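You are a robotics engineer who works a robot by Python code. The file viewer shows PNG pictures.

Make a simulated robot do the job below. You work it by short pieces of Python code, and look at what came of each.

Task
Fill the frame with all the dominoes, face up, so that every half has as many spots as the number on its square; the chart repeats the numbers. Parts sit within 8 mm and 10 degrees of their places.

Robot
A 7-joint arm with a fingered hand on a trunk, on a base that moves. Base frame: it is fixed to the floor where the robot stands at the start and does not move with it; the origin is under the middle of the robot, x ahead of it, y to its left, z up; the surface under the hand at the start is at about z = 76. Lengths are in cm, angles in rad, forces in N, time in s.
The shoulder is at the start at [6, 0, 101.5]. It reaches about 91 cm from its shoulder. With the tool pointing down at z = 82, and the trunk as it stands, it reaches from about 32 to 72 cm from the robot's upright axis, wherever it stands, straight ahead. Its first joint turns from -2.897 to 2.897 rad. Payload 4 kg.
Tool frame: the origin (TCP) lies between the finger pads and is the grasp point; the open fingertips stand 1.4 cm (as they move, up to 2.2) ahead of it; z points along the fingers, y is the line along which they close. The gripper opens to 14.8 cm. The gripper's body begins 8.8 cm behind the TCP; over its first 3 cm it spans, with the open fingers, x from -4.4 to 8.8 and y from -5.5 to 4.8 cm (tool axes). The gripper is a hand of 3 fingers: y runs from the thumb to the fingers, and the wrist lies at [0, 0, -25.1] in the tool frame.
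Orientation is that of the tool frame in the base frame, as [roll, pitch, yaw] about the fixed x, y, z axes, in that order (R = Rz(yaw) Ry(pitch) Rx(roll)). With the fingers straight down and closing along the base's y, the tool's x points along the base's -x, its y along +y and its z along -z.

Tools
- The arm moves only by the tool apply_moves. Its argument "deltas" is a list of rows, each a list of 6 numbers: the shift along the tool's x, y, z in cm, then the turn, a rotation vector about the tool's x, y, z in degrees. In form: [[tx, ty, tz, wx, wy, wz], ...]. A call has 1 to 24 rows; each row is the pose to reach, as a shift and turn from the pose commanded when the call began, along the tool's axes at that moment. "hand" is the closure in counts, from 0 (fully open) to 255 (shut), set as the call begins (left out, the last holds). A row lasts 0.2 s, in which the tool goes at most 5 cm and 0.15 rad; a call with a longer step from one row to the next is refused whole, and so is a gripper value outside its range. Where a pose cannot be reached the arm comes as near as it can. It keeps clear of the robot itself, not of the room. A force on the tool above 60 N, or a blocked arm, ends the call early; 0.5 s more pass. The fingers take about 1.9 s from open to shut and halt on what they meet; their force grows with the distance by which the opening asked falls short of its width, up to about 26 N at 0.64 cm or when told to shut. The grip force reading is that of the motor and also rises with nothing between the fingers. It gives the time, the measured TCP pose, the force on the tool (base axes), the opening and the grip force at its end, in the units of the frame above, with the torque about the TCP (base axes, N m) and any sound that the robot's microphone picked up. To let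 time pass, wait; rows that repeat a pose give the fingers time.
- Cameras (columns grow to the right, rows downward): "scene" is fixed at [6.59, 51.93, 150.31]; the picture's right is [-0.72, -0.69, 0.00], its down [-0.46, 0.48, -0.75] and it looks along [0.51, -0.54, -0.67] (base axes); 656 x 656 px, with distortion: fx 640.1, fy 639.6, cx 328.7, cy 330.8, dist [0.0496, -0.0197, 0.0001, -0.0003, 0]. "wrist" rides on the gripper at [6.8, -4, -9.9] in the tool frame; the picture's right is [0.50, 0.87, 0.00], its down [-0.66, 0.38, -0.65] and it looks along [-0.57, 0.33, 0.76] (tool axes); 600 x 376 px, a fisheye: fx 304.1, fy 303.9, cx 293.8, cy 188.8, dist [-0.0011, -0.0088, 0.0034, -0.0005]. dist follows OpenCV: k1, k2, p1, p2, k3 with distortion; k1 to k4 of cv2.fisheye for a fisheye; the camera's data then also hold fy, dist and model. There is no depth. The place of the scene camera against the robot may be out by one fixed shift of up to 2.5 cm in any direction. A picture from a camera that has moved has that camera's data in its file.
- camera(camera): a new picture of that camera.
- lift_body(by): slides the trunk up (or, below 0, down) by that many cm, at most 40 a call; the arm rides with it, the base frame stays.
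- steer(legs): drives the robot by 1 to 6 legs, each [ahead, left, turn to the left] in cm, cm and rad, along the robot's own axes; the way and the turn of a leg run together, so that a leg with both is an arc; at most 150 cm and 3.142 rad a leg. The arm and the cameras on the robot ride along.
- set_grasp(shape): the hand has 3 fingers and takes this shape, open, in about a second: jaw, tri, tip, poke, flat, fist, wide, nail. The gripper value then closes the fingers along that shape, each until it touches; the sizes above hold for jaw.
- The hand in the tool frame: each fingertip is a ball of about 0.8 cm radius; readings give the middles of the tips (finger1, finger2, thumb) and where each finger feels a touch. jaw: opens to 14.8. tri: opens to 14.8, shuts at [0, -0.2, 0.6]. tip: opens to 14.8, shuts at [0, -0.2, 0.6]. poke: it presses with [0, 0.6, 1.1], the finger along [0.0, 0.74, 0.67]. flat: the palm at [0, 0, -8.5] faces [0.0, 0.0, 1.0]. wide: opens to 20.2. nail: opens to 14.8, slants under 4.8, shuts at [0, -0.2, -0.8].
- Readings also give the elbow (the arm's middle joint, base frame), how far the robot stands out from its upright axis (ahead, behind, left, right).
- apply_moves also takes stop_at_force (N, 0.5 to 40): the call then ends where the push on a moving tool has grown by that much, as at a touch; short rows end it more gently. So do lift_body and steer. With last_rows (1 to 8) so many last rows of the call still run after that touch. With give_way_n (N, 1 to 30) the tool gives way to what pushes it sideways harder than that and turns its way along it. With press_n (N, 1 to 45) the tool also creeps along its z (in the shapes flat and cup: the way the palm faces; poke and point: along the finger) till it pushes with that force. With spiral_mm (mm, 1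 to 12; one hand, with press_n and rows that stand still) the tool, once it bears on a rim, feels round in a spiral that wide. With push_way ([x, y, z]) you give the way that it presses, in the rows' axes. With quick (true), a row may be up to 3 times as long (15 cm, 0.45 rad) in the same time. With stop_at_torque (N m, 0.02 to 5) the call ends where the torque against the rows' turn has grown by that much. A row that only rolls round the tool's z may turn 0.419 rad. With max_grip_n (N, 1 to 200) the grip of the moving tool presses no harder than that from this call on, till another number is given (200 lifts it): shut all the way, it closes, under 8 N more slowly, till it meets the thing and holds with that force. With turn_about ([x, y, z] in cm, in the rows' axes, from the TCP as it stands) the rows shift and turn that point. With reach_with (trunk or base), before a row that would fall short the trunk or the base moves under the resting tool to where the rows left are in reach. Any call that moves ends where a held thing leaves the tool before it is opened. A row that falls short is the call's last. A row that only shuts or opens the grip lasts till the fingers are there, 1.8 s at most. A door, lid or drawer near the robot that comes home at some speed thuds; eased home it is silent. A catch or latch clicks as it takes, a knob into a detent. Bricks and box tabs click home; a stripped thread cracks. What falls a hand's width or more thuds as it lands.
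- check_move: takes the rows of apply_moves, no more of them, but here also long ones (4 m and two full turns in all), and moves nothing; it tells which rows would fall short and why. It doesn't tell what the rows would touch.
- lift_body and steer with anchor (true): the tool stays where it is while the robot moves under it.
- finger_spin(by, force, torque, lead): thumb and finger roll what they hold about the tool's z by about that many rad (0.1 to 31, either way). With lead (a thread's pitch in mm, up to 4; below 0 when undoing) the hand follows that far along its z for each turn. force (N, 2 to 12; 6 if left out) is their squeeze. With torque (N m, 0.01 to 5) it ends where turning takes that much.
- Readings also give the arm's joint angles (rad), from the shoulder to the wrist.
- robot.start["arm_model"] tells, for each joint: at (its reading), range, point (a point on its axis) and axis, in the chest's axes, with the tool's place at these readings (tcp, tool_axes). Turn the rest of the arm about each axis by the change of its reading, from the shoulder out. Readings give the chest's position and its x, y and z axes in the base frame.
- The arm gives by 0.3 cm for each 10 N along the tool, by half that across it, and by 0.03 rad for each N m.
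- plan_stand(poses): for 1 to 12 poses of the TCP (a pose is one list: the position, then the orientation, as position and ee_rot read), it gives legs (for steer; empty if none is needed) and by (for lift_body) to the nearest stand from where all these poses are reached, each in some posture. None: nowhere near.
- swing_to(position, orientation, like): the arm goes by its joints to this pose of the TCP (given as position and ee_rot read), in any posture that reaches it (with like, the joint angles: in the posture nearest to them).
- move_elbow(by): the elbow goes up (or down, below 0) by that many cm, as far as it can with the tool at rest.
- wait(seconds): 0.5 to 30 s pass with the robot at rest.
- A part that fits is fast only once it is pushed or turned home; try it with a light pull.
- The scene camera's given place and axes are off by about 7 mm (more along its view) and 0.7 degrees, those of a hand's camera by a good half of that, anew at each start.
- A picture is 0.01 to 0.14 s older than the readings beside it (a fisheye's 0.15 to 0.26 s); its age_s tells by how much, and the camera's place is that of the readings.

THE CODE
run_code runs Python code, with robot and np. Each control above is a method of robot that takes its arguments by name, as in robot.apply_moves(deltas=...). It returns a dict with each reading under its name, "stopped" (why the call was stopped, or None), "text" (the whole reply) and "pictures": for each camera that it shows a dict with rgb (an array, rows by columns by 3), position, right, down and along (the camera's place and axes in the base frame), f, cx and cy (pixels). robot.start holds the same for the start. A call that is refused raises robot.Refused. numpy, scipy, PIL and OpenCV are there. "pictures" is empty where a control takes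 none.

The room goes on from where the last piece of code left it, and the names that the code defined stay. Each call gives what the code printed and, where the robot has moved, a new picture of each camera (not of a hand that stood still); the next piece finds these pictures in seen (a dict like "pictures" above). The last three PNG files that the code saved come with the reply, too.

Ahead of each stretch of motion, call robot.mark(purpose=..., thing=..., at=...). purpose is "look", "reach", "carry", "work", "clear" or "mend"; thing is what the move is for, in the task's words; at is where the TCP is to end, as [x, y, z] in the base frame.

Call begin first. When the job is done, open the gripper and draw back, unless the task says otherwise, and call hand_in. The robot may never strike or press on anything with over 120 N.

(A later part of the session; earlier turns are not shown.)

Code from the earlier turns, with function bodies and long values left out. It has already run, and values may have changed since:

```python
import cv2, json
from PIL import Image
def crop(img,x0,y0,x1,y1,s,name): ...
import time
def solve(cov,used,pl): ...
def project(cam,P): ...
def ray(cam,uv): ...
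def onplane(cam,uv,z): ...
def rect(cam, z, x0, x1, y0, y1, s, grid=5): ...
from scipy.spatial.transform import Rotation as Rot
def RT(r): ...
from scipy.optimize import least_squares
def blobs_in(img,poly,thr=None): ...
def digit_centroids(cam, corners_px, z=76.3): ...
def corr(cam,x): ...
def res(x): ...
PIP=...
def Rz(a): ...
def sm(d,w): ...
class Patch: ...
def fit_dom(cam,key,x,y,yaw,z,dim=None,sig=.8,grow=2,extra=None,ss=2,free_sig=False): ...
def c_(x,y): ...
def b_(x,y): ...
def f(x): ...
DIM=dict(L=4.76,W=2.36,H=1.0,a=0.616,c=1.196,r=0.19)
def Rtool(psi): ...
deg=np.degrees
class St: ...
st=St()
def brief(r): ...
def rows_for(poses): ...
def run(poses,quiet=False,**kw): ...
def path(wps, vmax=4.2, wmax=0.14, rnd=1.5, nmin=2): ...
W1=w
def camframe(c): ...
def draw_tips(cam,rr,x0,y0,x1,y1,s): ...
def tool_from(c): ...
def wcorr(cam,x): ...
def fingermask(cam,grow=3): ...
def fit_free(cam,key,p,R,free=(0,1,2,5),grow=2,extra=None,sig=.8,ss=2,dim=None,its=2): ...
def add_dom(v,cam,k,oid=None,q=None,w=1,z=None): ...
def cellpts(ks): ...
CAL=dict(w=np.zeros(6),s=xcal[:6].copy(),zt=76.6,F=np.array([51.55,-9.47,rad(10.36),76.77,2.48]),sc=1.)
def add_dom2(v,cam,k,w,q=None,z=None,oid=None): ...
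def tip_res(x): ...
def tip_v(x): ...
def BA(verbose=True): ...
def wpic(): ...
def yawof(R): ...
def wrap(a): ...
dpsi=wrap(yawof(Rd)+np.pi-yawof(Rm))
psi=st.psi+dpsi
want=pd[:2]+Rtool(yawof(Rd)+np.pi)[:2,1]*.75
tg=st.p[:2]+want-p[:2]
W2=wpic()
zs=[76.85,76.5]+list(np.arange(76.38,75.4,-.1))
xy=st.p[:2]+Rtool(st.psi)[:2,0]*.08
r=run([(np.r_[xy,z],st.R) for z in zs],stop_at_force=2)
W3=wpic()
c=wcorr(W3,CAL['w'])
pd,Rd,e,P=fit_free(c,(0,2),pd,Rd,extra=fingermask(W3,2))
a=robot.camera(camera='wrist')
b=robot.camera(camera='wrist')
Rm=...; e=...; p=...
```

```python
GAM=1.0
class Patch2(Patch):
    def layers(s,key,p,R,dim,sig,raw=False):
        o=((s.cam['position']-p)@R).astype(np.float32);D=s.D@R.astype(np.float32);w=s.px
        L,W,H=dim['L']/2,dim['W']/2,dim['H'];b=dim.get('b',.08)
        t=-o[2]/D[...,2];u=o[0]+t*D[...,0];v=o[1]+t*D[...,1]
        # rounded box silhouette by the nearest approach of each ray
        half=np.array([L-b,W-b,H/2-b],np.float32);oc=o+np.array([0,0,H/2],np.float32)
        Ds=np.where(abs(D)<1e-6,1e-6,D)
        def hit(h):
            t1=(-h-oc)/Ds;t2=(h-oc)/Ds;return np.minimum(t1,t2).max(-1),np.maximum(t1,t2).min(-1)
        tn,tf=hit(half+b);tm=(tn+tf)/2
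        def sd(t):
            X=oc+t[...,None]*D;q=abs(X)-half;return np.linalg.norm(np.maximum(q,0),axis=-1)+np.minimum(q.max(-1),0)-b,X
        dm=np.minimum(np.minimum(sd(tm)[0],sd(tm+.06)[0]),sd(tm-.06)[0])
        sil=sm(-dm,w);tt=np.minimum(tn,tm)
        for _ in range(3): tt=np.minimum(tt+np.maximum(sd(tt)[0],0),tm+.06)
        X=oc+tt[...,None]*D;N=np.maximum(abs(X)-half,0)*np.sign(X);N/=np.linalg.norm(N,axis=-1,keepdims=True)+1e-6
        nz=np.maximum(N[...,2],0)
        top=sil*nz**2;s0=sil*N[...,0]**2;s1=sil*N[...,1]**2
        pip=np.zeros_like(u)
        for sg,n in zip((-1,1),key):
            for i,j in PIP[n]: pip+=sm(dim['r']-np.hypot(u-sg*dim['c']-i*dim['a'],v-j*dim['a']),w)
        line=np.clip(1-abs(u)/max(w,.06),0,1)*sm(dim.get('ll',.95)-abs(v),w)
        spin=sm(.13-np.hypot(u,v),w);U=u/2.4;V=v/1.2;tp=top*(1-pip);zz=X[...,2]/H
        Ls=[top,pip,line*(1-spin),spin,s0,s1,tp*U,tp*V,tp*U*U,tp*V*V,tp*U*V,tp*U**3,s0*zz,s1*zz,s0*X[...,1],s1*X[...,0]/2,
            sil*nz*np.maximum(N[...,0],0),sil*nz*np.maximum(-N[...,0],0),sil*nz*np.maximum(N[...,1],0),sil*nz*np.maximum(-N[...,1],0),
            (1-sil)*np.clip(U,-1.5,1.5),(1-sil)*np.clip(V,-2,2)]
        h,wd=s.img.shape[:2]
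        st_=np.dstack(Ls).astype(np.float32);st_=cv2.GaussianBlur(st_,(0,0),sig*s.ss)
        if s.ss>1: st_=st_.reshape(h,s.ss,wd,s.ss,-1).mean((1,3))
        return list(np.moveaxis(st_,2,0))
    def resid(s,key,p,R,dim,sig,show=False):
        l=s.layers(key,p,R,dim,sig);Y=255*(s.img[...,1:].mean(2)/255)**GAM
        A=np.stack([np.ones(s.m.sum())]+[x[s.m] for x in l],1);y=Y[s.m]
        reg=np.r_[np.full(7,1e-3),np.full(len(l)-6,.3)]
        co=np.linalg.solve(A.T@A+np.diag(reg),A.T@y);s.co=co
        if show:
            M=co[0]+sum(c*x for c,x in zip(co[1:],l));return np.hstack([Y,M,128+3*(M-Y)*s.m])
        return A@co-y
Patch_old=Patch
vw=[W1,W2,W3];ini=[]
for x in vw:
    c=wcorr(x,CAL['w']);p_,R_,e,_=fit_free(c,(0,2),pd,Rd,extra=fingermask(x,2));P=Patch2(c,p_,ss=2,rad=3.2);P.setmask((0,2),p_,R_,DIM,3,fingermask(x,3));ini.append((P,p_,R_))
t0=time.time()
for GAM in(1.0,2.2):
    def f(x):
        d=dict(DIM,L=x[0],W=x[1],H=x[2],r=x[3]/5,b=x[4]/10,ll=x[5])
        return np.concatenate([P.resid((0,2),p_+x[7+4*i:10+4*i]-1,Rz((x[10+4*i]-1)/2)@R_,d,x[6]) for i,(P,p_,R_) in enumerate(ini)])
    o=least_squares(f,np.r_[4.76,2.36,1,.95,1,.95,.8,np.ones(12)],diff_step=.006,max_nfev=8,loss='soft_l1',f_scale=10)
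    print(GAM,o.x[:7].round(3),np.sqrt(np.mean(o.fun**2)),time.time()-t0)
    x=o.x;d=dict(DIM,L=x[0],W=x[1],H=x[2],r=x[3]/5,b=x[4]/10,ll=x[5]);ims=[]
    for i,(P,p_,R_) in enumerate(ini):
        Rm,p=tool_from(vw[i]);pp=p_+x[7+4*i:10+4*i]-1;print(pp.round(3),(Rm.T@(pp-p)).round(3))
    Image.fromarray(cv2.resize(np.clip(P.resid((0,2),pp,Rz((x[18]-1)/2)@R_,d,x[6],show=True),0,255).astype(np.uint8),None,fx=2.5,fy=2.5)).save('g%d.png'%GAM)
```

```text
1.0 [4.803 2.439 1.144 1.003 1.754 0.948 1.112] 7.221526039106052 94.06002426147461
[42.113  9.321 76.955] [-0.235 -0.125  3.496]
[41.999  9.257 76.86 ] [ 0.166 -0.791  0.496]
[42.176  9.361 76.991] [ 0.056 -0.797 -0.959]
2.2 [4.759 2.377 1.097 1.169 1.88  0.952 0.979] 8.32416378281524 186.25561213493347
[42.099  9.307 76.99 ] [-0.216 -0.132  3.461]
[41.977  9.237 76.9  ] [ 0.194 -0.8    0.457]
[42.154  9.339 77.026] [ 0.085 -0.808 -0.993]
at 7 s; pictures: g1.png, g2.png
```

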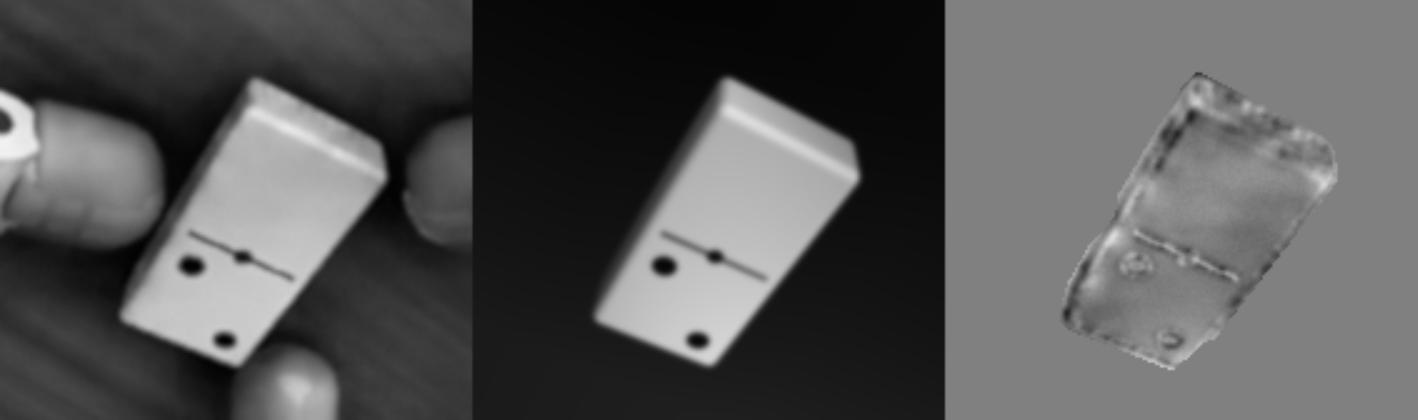

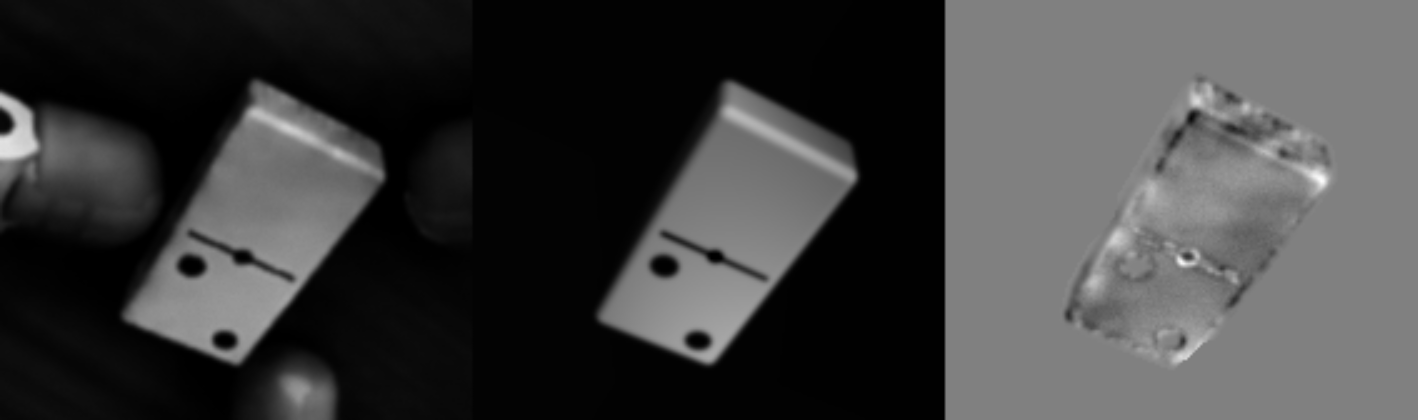

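```python
GAM=2.2;DIM=dict(L=4.765,W=2.38,H=1.09,a=0.616,c=1.196,r=0.23,b=.17,ll=.95)
def inhand(x,key,p_,R_,free=(0,1,2,5)):
    global Patch
    Patch=Patch2
    c=wcorr(x,CAL['w']);p_,R_,e,P=fit_free(c,key,p_,R_,free=free,extra=fingermask(x,3),sig=1.,ss=1);Rm,p=tool_from(x)
    return p_,R_,Rm.T@(p_-p),e,P
tg=st.p+st.R@np.array([.08,-.17,-.92])
r=run([((st.p+tg)/2,st.R),(tg,st.R)])
a=r['pictures']['wrist'];time.sleep(.5);b=wpic()
for x in(a,b):
    o=inhand(x,(0,2),pd,Rd);print(tool_from(x)[1],o[2],o[3])
```

```text
t 8.1 p [41.84, 9.82, 76.93] psi -155.33 tilt [ 0.08 -0.32] F [0.3, 0.9, 0.3] w 4.87 0.2 stop None
Traceback (most recent call last):
  File "code16", line 9, in <module>
    a=r['pictures']['wrist'];time.sleep(.5);b=wpic()
      ~~~~~~~~~~~~~^^^^^^^^^
KeyError: 'wrist'
at 8 s; pictures: scene, wrist
```

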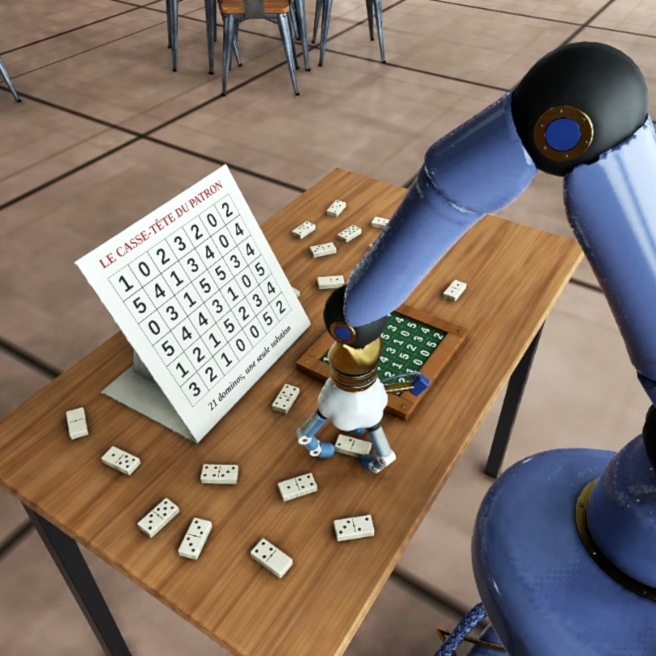

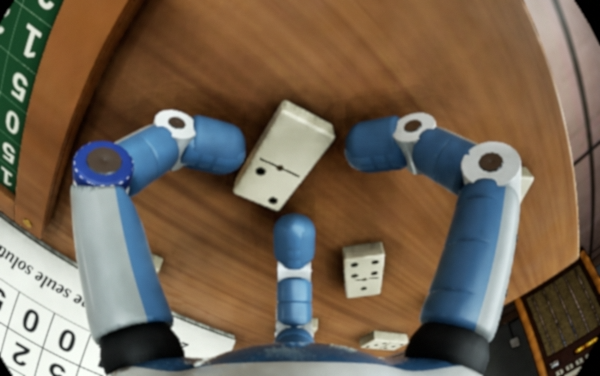

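```python
a=seen['wrist'];time.sleep(.5);b=wpic()
for x in(a,b):
    t0=time.time();o=inhand(x,(0,2),pd,Rd);print(tool_from(x)[1],o[2],o[3],time.time()-t0)
o=inhand(W3,(0,2),pd,Rd);print(o[2]);print(st.p)
```

```text
[41.82618812  9.84741574 76.98566035] [ 0.02958282 -0.68362575 -0.2058891 ] 8.837649579556144 4.5048322677612305
[41.82618812  9.84741574 76.98566035] [ 0.0308113  -0.68444112 -0.20777367] 9.193018282108937 3.7316882610321045
[ 0.0723377  -0.80507946 -0.97765837]
[41.84317899  9.90208263 76.95      ]
at 8 s; pictures: none, as the robot has not moved
```

```python
tg=st.p+st.R@np.array([.02,-.05,-.09])
r=run([(tg,st.R)]*4,hand=255,max_grip_n=4);print(r['text'])
x=wpic();o=inhand(x,(0,2),pd,Rd,free=range(6));print(tool_from(x)[1],o[0],o[2],o[3],Rot.from_matrix(o[1]).as_euler('xyz',degrees=True))
crop(x['rgb'],170,80,420,280,5,'a.png')
```

```text
t 9.4 p [41.76, 9.82, 77.02] psi -155.33 tilt [ 0.08 -0.32] F [-0.9, 0.0, -0.1] w 3.05 0.0 stop None
time_s: 9.4
position: [41.76, 9.82, 77.02]
ee_rot: [-3.136, -0.001, -2.711]
contact_force: [-0.9, 0.0, -0.1]
mean force: [0.0, -0.22, 0.26]
torque: [-0.03, -0.01, -0.02]
grip_width: 3.05
grasp_force: 0.0
shape: nail
fingertips: [[2.09, 1.21, -0.81], [-1.59, 1.06, -0.83], [-0.11, -2.57, -0.81]]
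touch: [-, [-1.37, 0.38, -0.14], [-0.45, -2.13, -0.11]]
joint angles: [-0.25, 0.499, 0.026, 2.176, -0.04, 0.468, -1.695]
elbow: [24.56, 5.28, 129.36]
joints allow a turn about the tool's z of: [5.76, -2.269]
trunk travel left (down, up): [-45.0, 14.0]
robot x, y, heading: [0.25, 0.25, 0.003]
stands out: [47.1, 28.5, 32.5, 26.1]
chest position: [0.03, 0.01, 101.57]
chest axes: [[1.0, 0.0, -0.0001], [0.0, 1.0, -0.0001], [0.0001, 0.0001, 1.0]]
[41.82226972  9.84350669 76.98237118] [42.06518507  9.22630712 76.96873779] [ 0.03757615 -0.66214121  0.01693459] 12.55549578646258 [-2.0637082  -0.57041206 23.93873815]
at 9 s; pictures: scene, wrist, a.png
```

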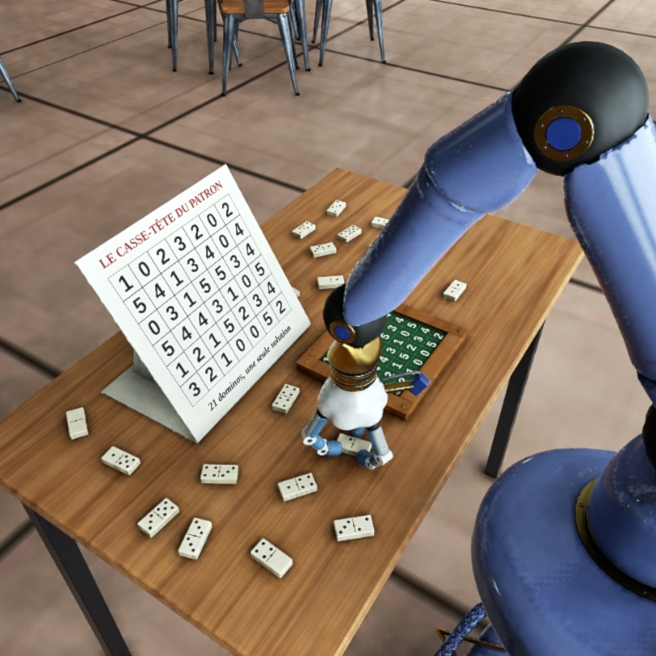

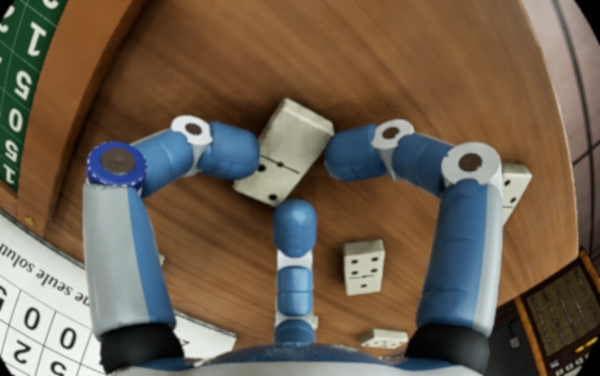

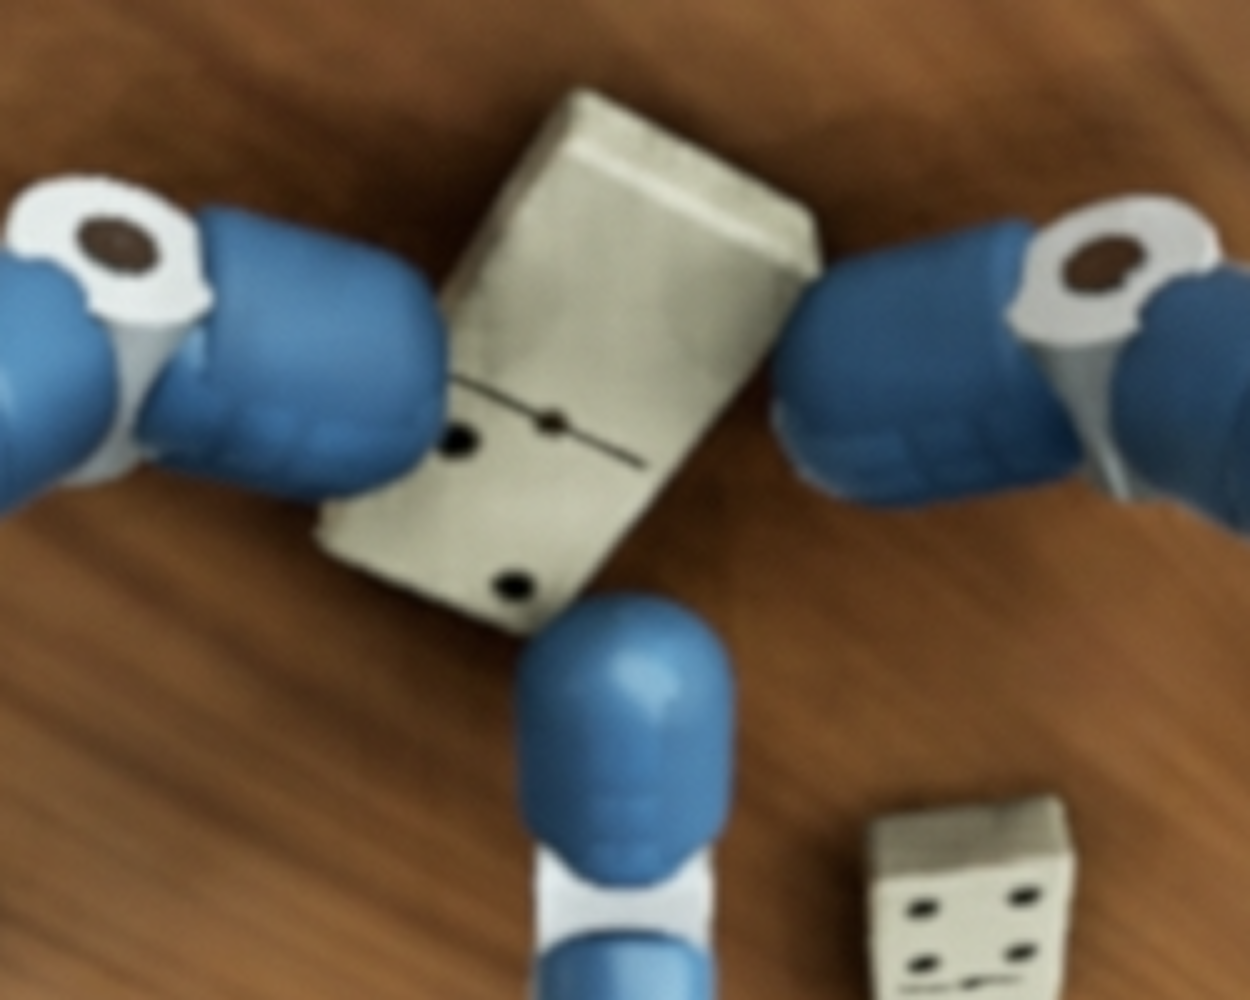

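```python
r=robot.wait(seconds=.5);print(r['text'])
x=wpic();o=inhand(x,(0,2),pd,Rd,free=range(6));print(tool_from(x)[1],o[0],o[2],o[3],Rot.from_matrix(o[1]).as_euler('xyz',degrees=True))
crop(x['rgb'],170,80,420,280,5,'a.png')
crop(robot.camera(camera='scene')['pictures']['scene']['rgb'],280,380,420,500,8,'b.png')
```

```text
time_s: 9.9
position: [41.76, 9.81, 77.03]
ee_rot: [-3.136, -0.001, -2.711]
contact_force: [0.2, -0.2, -0.5]
mean force: [0.27, 0.04, 0.24]
torque: [-0.01, 0.03, 0.01]
grip_width: 2.86
grasp_force: 4.5
shape: nail
fingertips: [[1.79, 1.13, -0.9], [-1.45, 1.03, -0.78], [-0.02, -2.49, -0.84]]
touch: [[1.57, 0.52, -0.11], [-1.19, 0.38, -0.1], [-0.44, -2.1, -0.12]]
joint angles: [-0.25, 0.499, 0.026, 2.176, -0.04, 0.468, -1.693]
elbow: [24.56, 5.28, 129.36]
trunk travel left (down, up): [-45.0, 14.0]
robot x, y, heading: [0.25, 0.25, 0.003]
stands out: [47.1, 28.5, 32.5, 26.1]
chest position: [0.03, 0.01, 101.57]
chest axes: [[1.0, 0.0, -0.0001], [0.0, 1.0, -0.0001], [0.0001, 0.0001, 1.0]]
[41.82379095  9.83231885 76.98230435] [42.07280257  9.12067109 76.99235298] [ 0.07153475 -0.75059719 -0.00616103] 11.906519788477537 [-0.28203768 -0.44965785 20.1716909 ]
at 10 s; pictures: scene, wrist, a.png, b.png
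```

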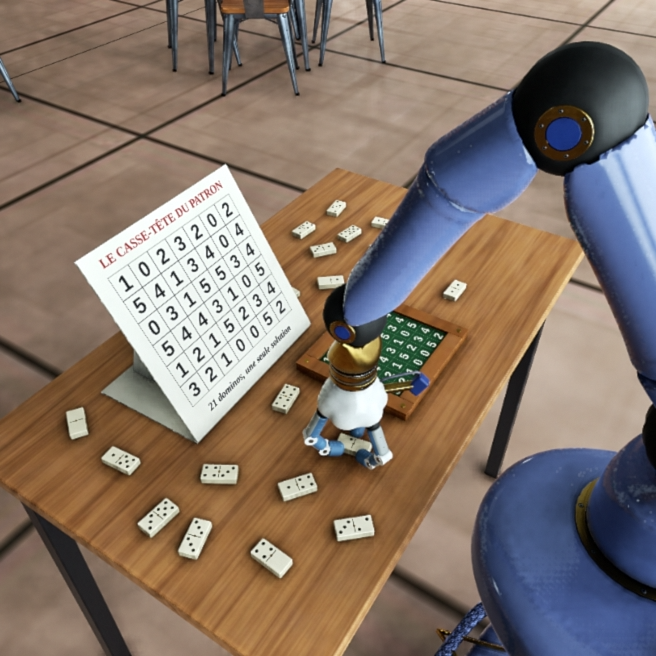

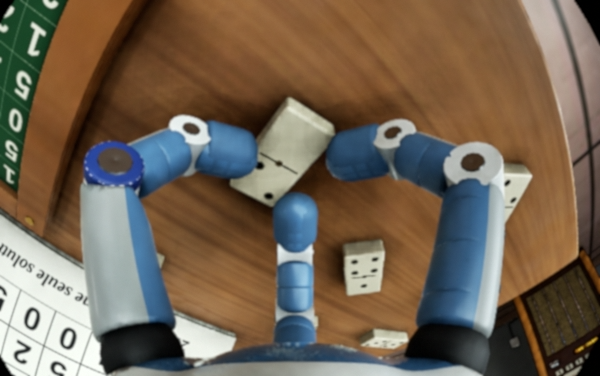

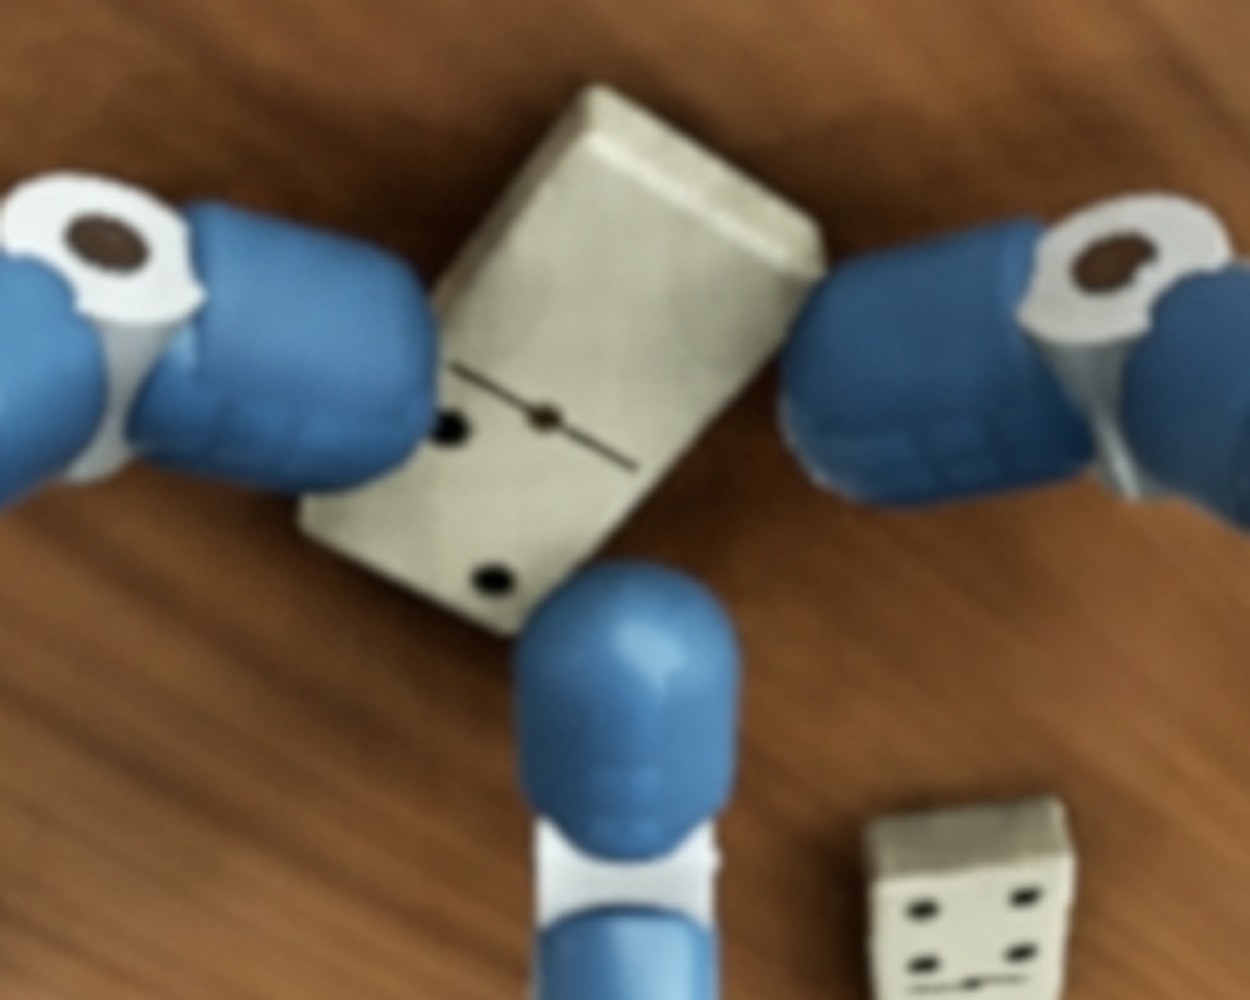

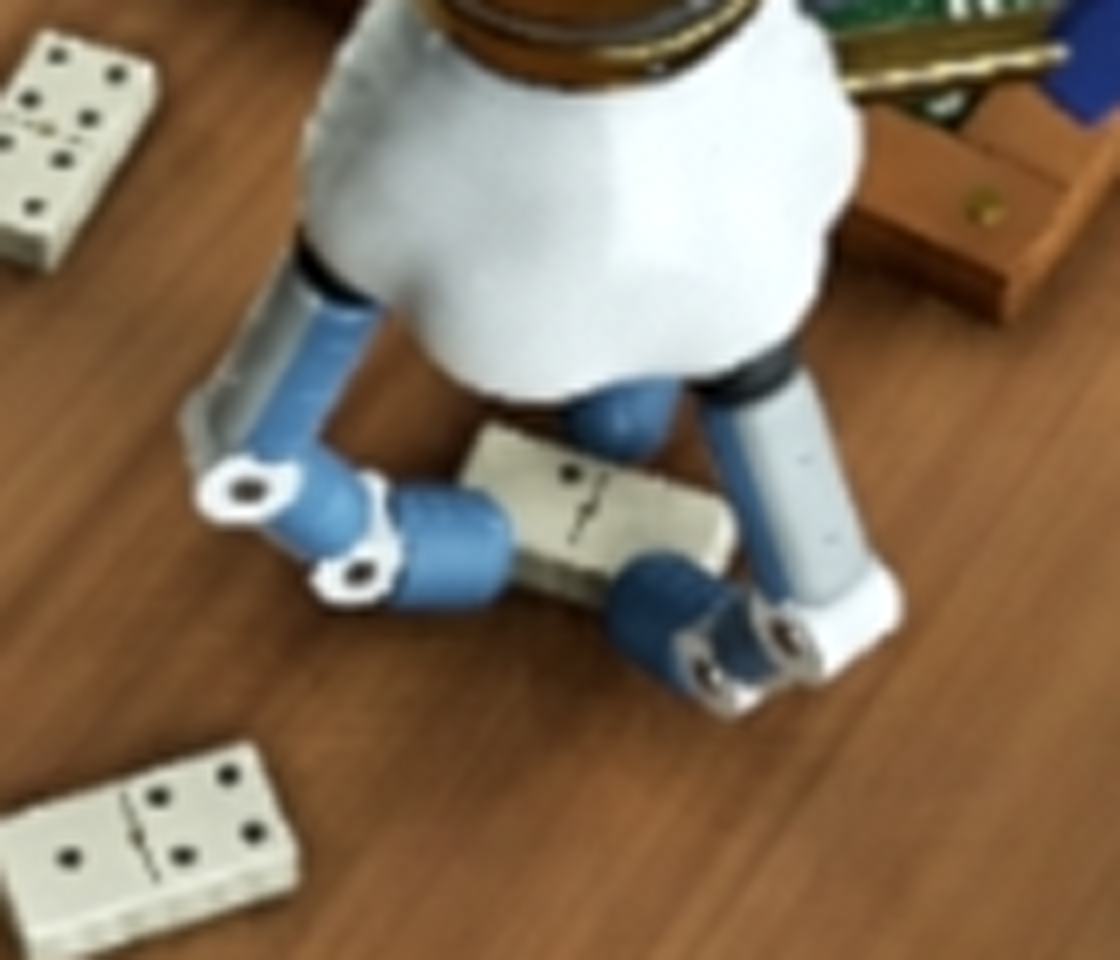

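```python
robot.mark(purpose='carry',thing='domino 0-2',at=[58.5,-14.2,78.3])
pd,Rd=o[0],o[1]
r=run([(st.p+[0,0,z],st.R) for z in(.25,.8,1.3,1.5)]);print(r['text'])
x=wpic();o=inhand(x,(0,2),pd+[0,0,1.5],Rd,free=range(6));print(tool_from(x)[1],o[0],o[2],o[3],Rot.from_matrix(o[1]).as_euler('xyz',degrees=True))
crop(x['rgb'],170,80,420,280,5,'a.png')
crop(robot.camera(camera='scene')['pictures']['scene']['rgb'],280,380,420,500,8,'b.png')
```

```text
t 11.0 p [41.78, 9.79, 78.47] psi -155.33 tilt [ 0.08 -0.32] F [0.1, 0.4, -0.4] w 2.69 3.9 stop None
time_s: 11.0
position: [41.78, 9.79, 78.47]
ee_rot: [-3.136, -0.001, -2.711]
contact_force: [0.1, 0.4, -0.4]
torque: [0.03, 0.01, -0.02]
grip_width: 2.69
grasp_force: 3.9
shape: nail
fingertips: [[1.74, 1.01, -1.07], [-1.45, 1.03, -0.78], [-0.02, -2.49, -0.84]]
touch: [-, [-1.23, 0.45, -0.12], [-0.45, -2.04, -0.06]]
joint angles: [-0.244, 0.459, 0.031, 2.173, -0.038, 0.511, -1.695]
elbow: [23.49, 4.29, 130.05]
joints allow a turn about the tool's z of: [5.76, -2.269]
trunk travel left (down, up): [-45.0, 14.0]
robot x, y, heading: [0.25, 0.25, 0.003]
stands out: [47.2, 28.5, 32.5, 26.1]
chest position: [0.02, 0.01, 101.57]
chest axes: [[1.0, 0.0, 0.0], [0.0, 1.0, -0.0001], [0.0, 0.0001, 1.0]]
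[41.87944823  9.85132299 78.65811462] [42.03236691  9.13546343 78.66112373] [ 0.16020942 -0.71426931  0.00135424] 11.455309082179433 [ 0.18113529 -2.0396057  22.29704927]
at 11 s; pictures: scene, wrist, a.png, b.png
```

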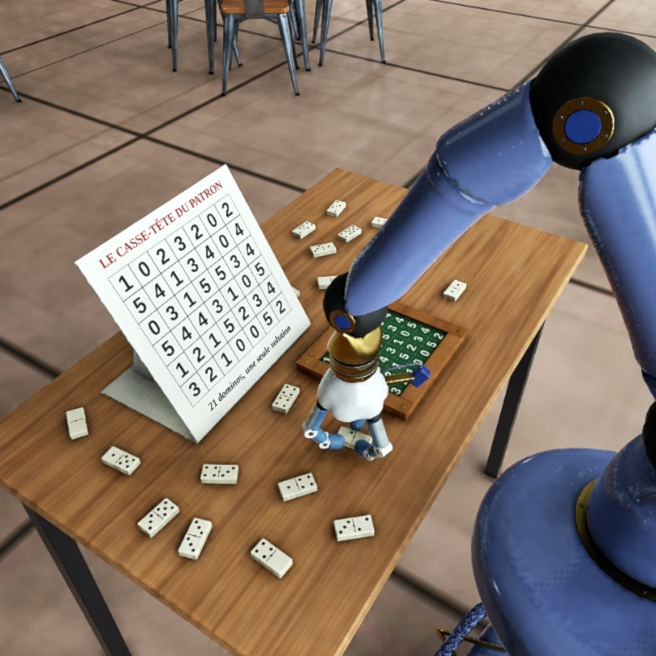

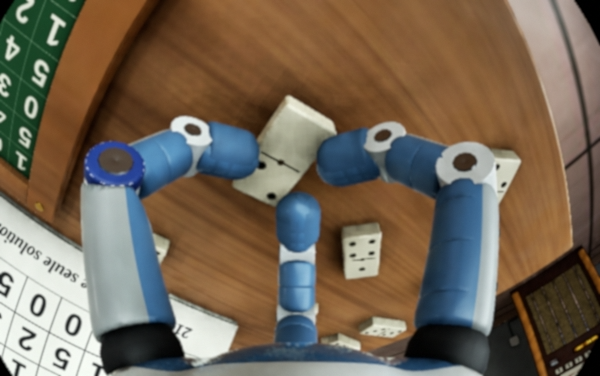

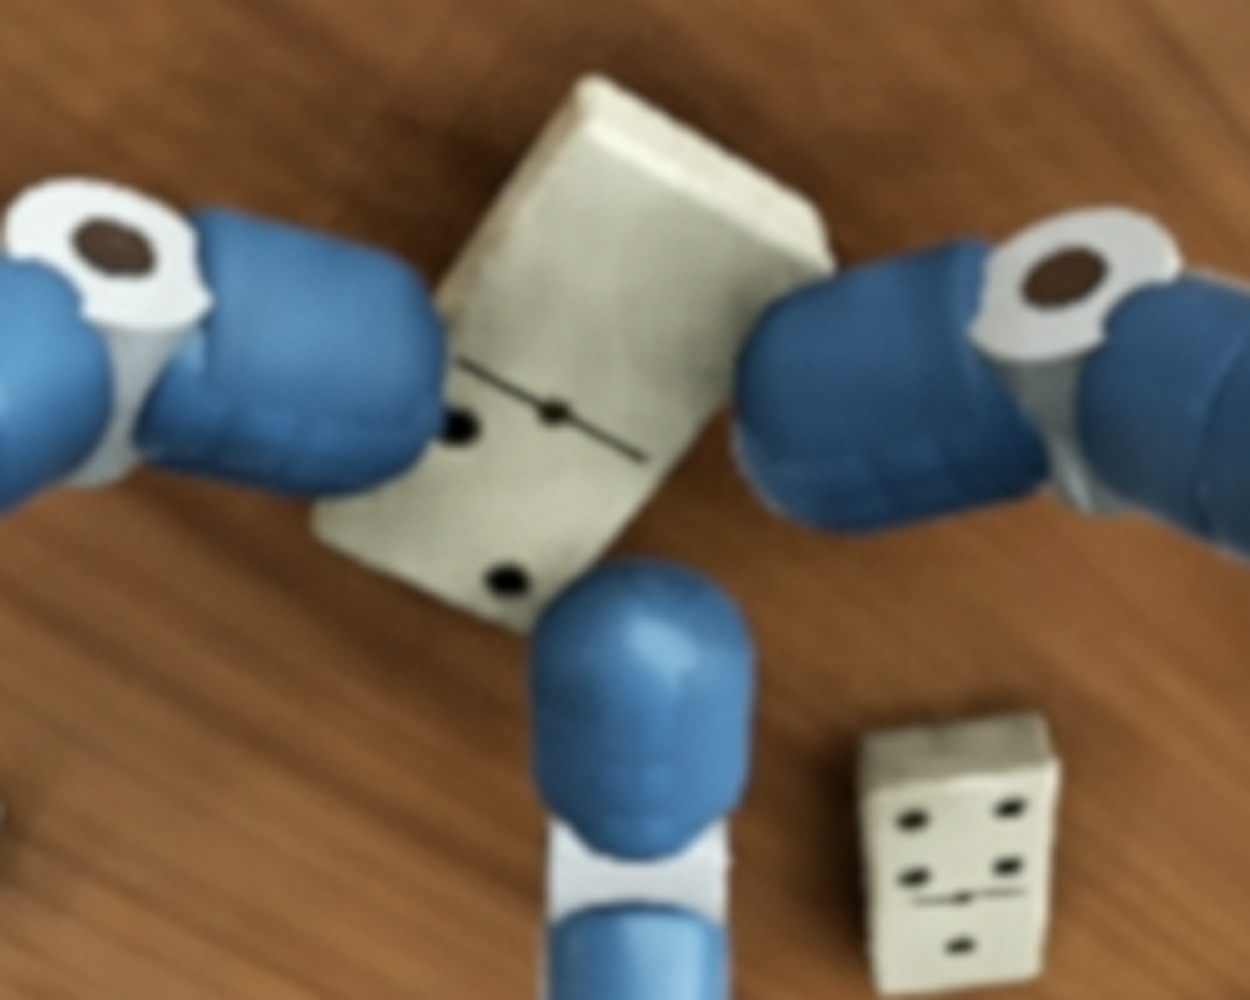

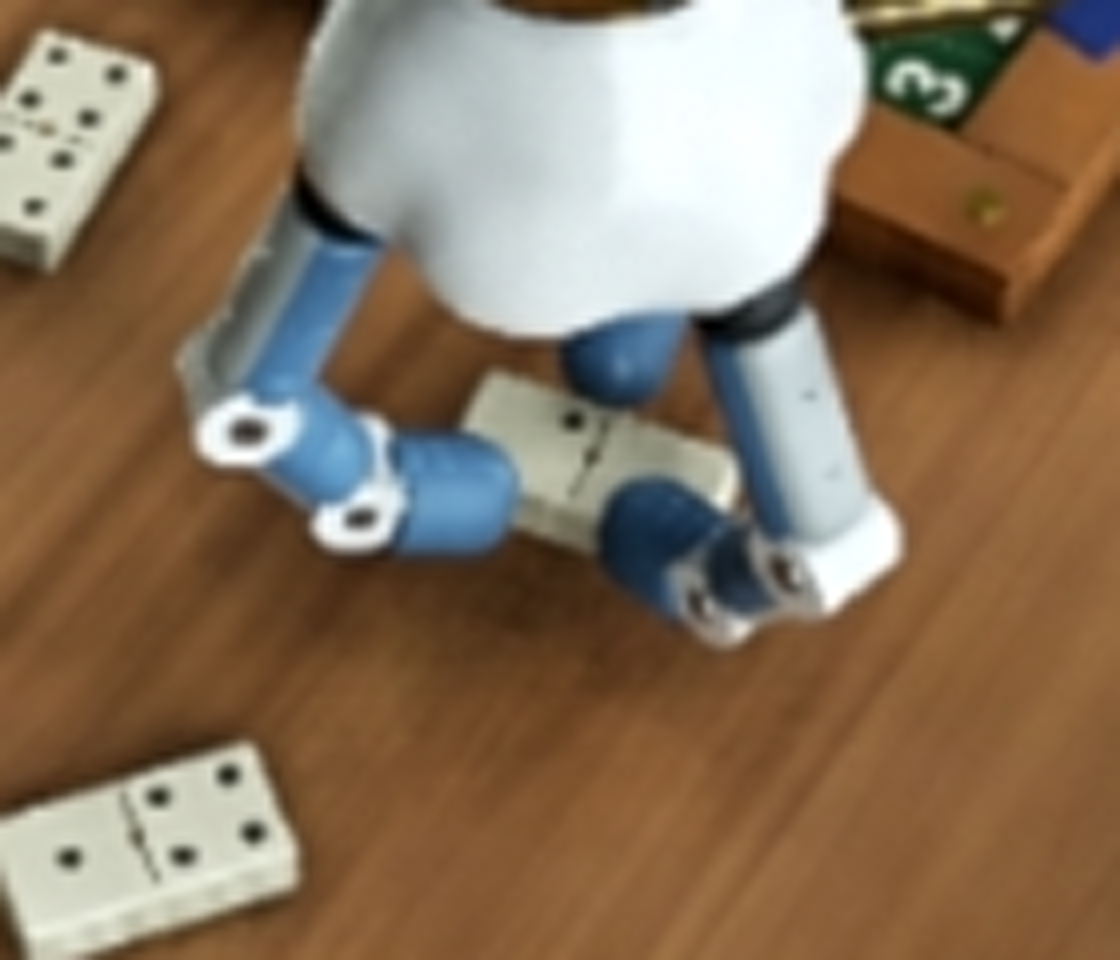

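```python
robot.mark(purpose='mend',thing='domino 0-2',at=[41.8,9.8,76.8])
z0=st.p[2]
r=run([(np.r_[st.p[:2],z0-z],st.R) for z in(.5,1.1,1.4,1.5)])
r=run([(st.p.copy(),st.R)]*2,hand=180);print(r['fingertips'])
x=wpic();o=inhand(x,(0,2),pd,Rd);print(tool_from(x)[1],o[0],o[2],o[3],Rot.from_matrix(o[1]).as_euler('xyz',degrees=True))
pd,Rd=o[0],o[1]
```

```text
t 12.2 p [41.87, 9.71, 76.98] psi -155.33 tilt [ 0.08 -0.32] F [1.1, 0.1, 0.2] w 2.69 4.2 stop None
t 13.4 p [41.87, 9.7, 76.99] psi -155.33 tilt [ 0.08 -0.32] F [-0.2, -0.2, -0.4] w 4.66 0.0 stop None
[[2.48, 1.52, -0.81], [-2.51, 1.49, -0.79], [0.02, -3.01, -0.82]]
[41.93404797  9.81172645 77.0037785 ] [42.14779144  9.14674716 76.91692147] [ 0.08407013 -0.69271101  0.0922635 ] 10.975507153122786 [-0.28203768 -0.44965785 19.64961284]
at 13 s; pictures: scene, wrist
```

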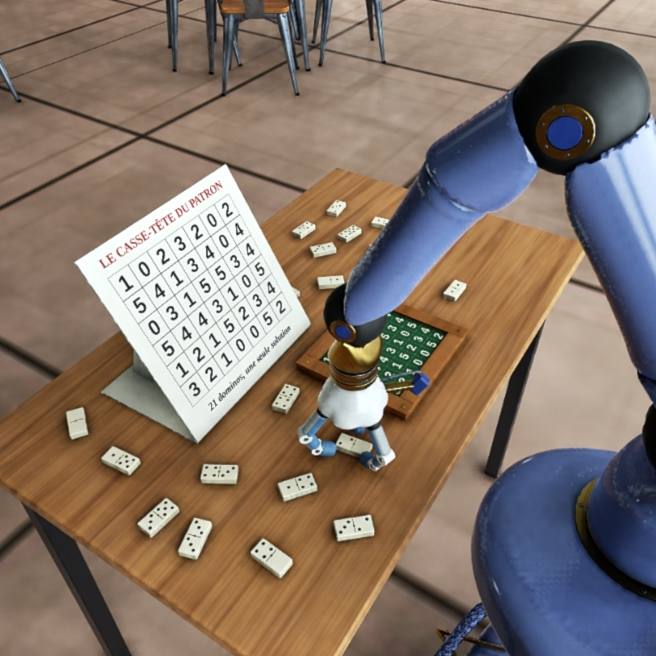

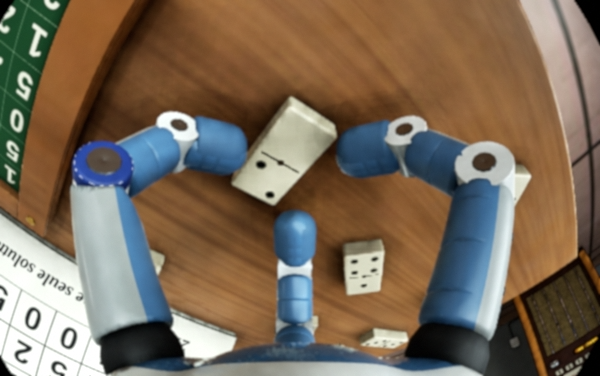

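```python
def goal_for(loc,yaw_rel,want,):
    # loc: domino in the present tool frame; the hand turns by yaw_rel (base z) and ends with it at want
    psi=st.psi+yaw_rel
    return st.p+st.R@loc-Rtool(psi)@np.array(want),psi
Rm,p=tool_from(x)
tg,psi=goal_for(o[2],wrap(yawof(Rd)+np.pi-yawof(Rm)),[0,-.66,-.22]);print(tg,deg(psi))
r=run([((st.p+tg)/2,Rtool((psi+st.psi)/2)),(tg,Rtool(psi))])
x=wpic();o=inhand(x,(0,2),pd,Rd);print(o[2],o[3],r['fingertips'])
r=run([(tg,Rtool(psi))]*6,hand=255,max_grip_n=4);print(r['text'])
x=wpic();o=inhand(x,(0,2),pd,Rd,free=range(6));print(tool_from(x)[1],o[0],o[2],o[3],Rot.from_matrix(o[1]).as_euler('xyz',degrees=True))
crop(x['rgb'],170,80,420,280,5,'a.png')
```

```text
[41.83811565  9.80556405 76.7277365 ] 199.91529340327526
t 14.1 p [41.68, 9.89, 76.72] psi -159.91 tilt [-0.02 -0.29] F [0.2, 0.3, 1.0] w 4.25 0.2 stop None
[ 0.05261905 -0.70713243 -0.11105464] 10.184195591042581 [[2.6, 1.54, -0.74], [-2.61, 1.49, -0.84], [0.02, -3.01, -0.82]]
t 15.9 p [41.75, 9.83, 76.89] psi -159.80 tilt [-0.16 -0.4 ] F [-0.6, -0.7, 1.9] w 2.81 3.6 stop None
time_s: 15.9
position: [41.75, 9.83, 76.89]
ee_rot: [-3.136, -0.005, -2.789]
contact_force: [-0.6, -0.7, 1.9]
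mean force: [0.13, -0.15, 0.88]
torque: [-0.03, 0.02, 0.01]
grip_width: 2.81
grasp_force: 3.6
shape: nail
fingertips: [[1.64, 1.07, -0.93], [-1.69, 1.19, -0.9], [0.02, -2.43, -0.77]]
touch: [[1.36, 0.42, -0.15], [-1.53, 0.44, -0.11], [0.16, -1.88, -0.19]]
joint angles: [-0.262, 0.504, 0.01, 2.176, -0.026, 0.463, -1.627]
elbow: [24.64, 5.28, 129.14]
joints allow a turn about the tool's z of: [5.76, -2.269]
trunk travel left (down, up): [-45.0, 14.0]
robot x, y, heading: [0.25, 0.25, 0.003]
stands out: [47.1, 28.5, 32.5, 26.1]
chest position: [0.02, 0.01, 101.57]
chest axes: [[1.0, 0.0, 0.0], [0.0, 1.0, -0.0001], [0.0, 0.0001, 1.0]]
[41.81050367  9.69214941 76.74308216] [41.95668438  8.99698219 76.95499087] [ 0.10353816 -0.70435607 -0.20662863] 9.935270735886446 [ 0.11217608 -0.31888316 22.4722309 ]
at 16 s; pictures: scene, wrist, a.png
```

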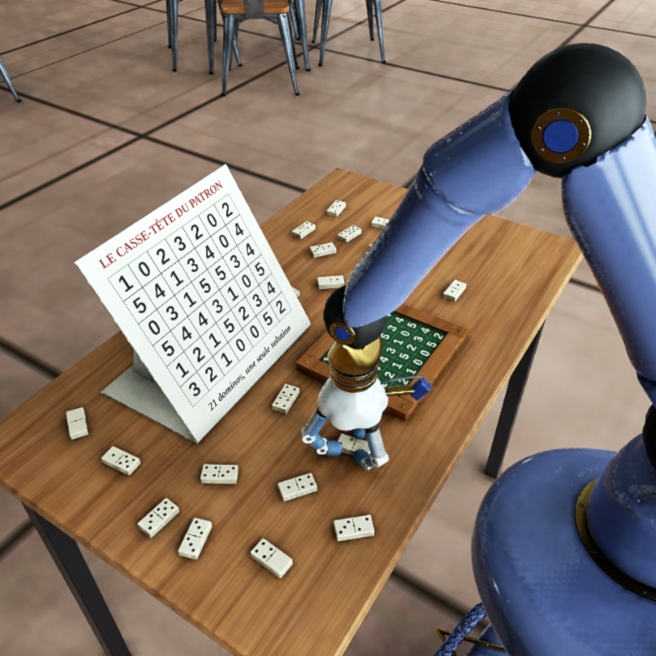

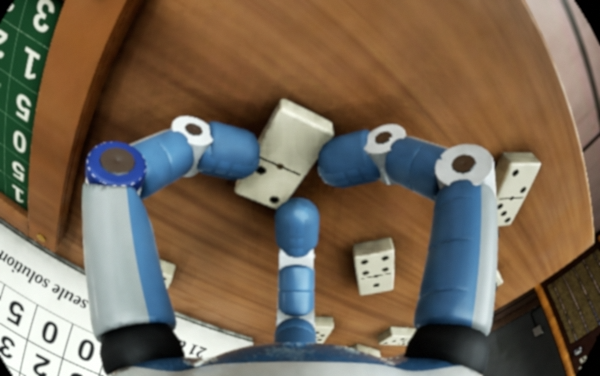

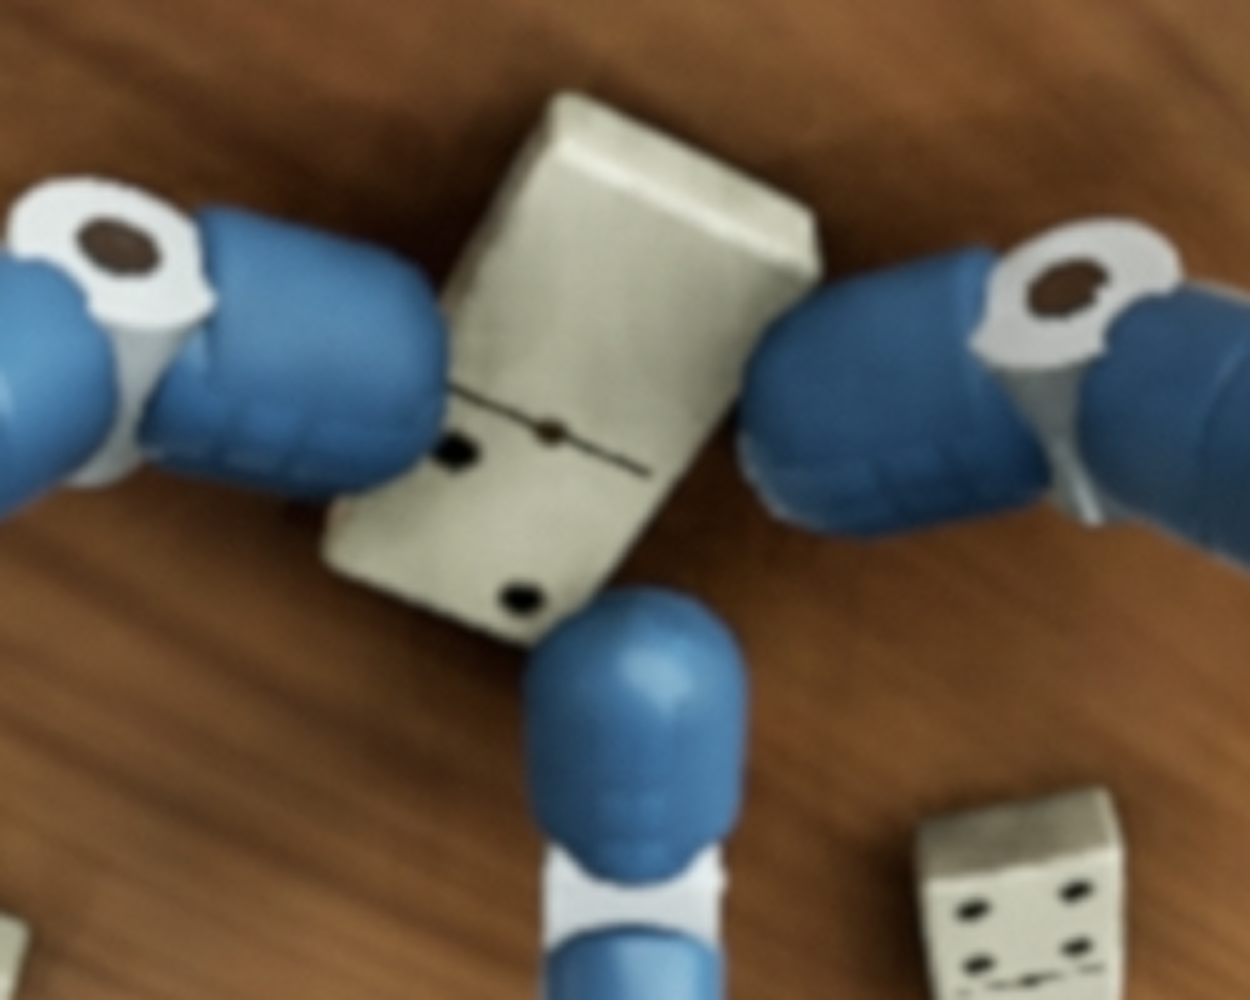

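```python
robot.mark(purpose='carry',thing='domino 0-2',at=[58.5,-14.2,78.3])
pd,Rd=o[0],o[1]
r=run([(st.p+[0,0,z],st.R) for z in(.25,.9,1.6,2.1)]);print(r['text'])
x=wpic();o=inhand(x,(0,2),pd+[0,0,2.1],Rd,free=range(6));print(tool_from(x)[1],o[0],o[2],o[3],Rot.from_matrix(o[1]).as_euler('xyz',degrees=True))
crop(x['rgb'],170,80,420,280,5,'a.png')
```

```text
t 17.1 p [41.72, 9.82, 78.68] psi -159.97 tilt [-0.02 -0.29] F [-0.1, -0.1, -0.4] w 2.82 4.1 stop None
time_s: 17.1
position: [41.72, 9.82, 78.68]
ee_rot: [-3.137, -0.002, -2.792]
contact_force: [-0.1, -0.1, -0.4]
torque: [0.01, -0.05, 0.02]
grip_width: 2.82
grasp_force: 4.1
shape: nail
fingertips: [[1.64, 1.07, -0.93], [-1.76, 1.14, -1.02], [-0.06, -2.51, -0.81]]
touch: [[1.41, 0.44, -0.07], [-1.54, 0.39, -0.07], [0.25, -2.02, -0.14]]
joint angles: [-0.257, 0.452, 0.017, 2.175, -0.026, 0.515, -1.628]
elbow: [23.58, 4.36, 130.43]
joints allow a turn about the tool's z of: [5.585, -2.269]
trunk travel left (down, up): [-45.0, 14.0]
robot x, y, heading: [0.25, 0.25, 0.003]
stands out: [47.1, 28.5, 32.5, 26.1]
chest position: [0.03, 0.01, 101.57]
chest axes: [[1.0, 0.0, -0.0001], [0.0, 1.0, -0.0001], [0.0001, 0.0001, 1.0]]
[41.70555307  9.83888696 78.76577425] [41.85959056  9.09724216 78.91559106] [ 0.11060637 -0.75006109 -0.14623837] 10.061415604831204 [ 4.86076256  0.57656152 21.41837866]
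at 17 s; pictures: scene, wrist, a.png
```

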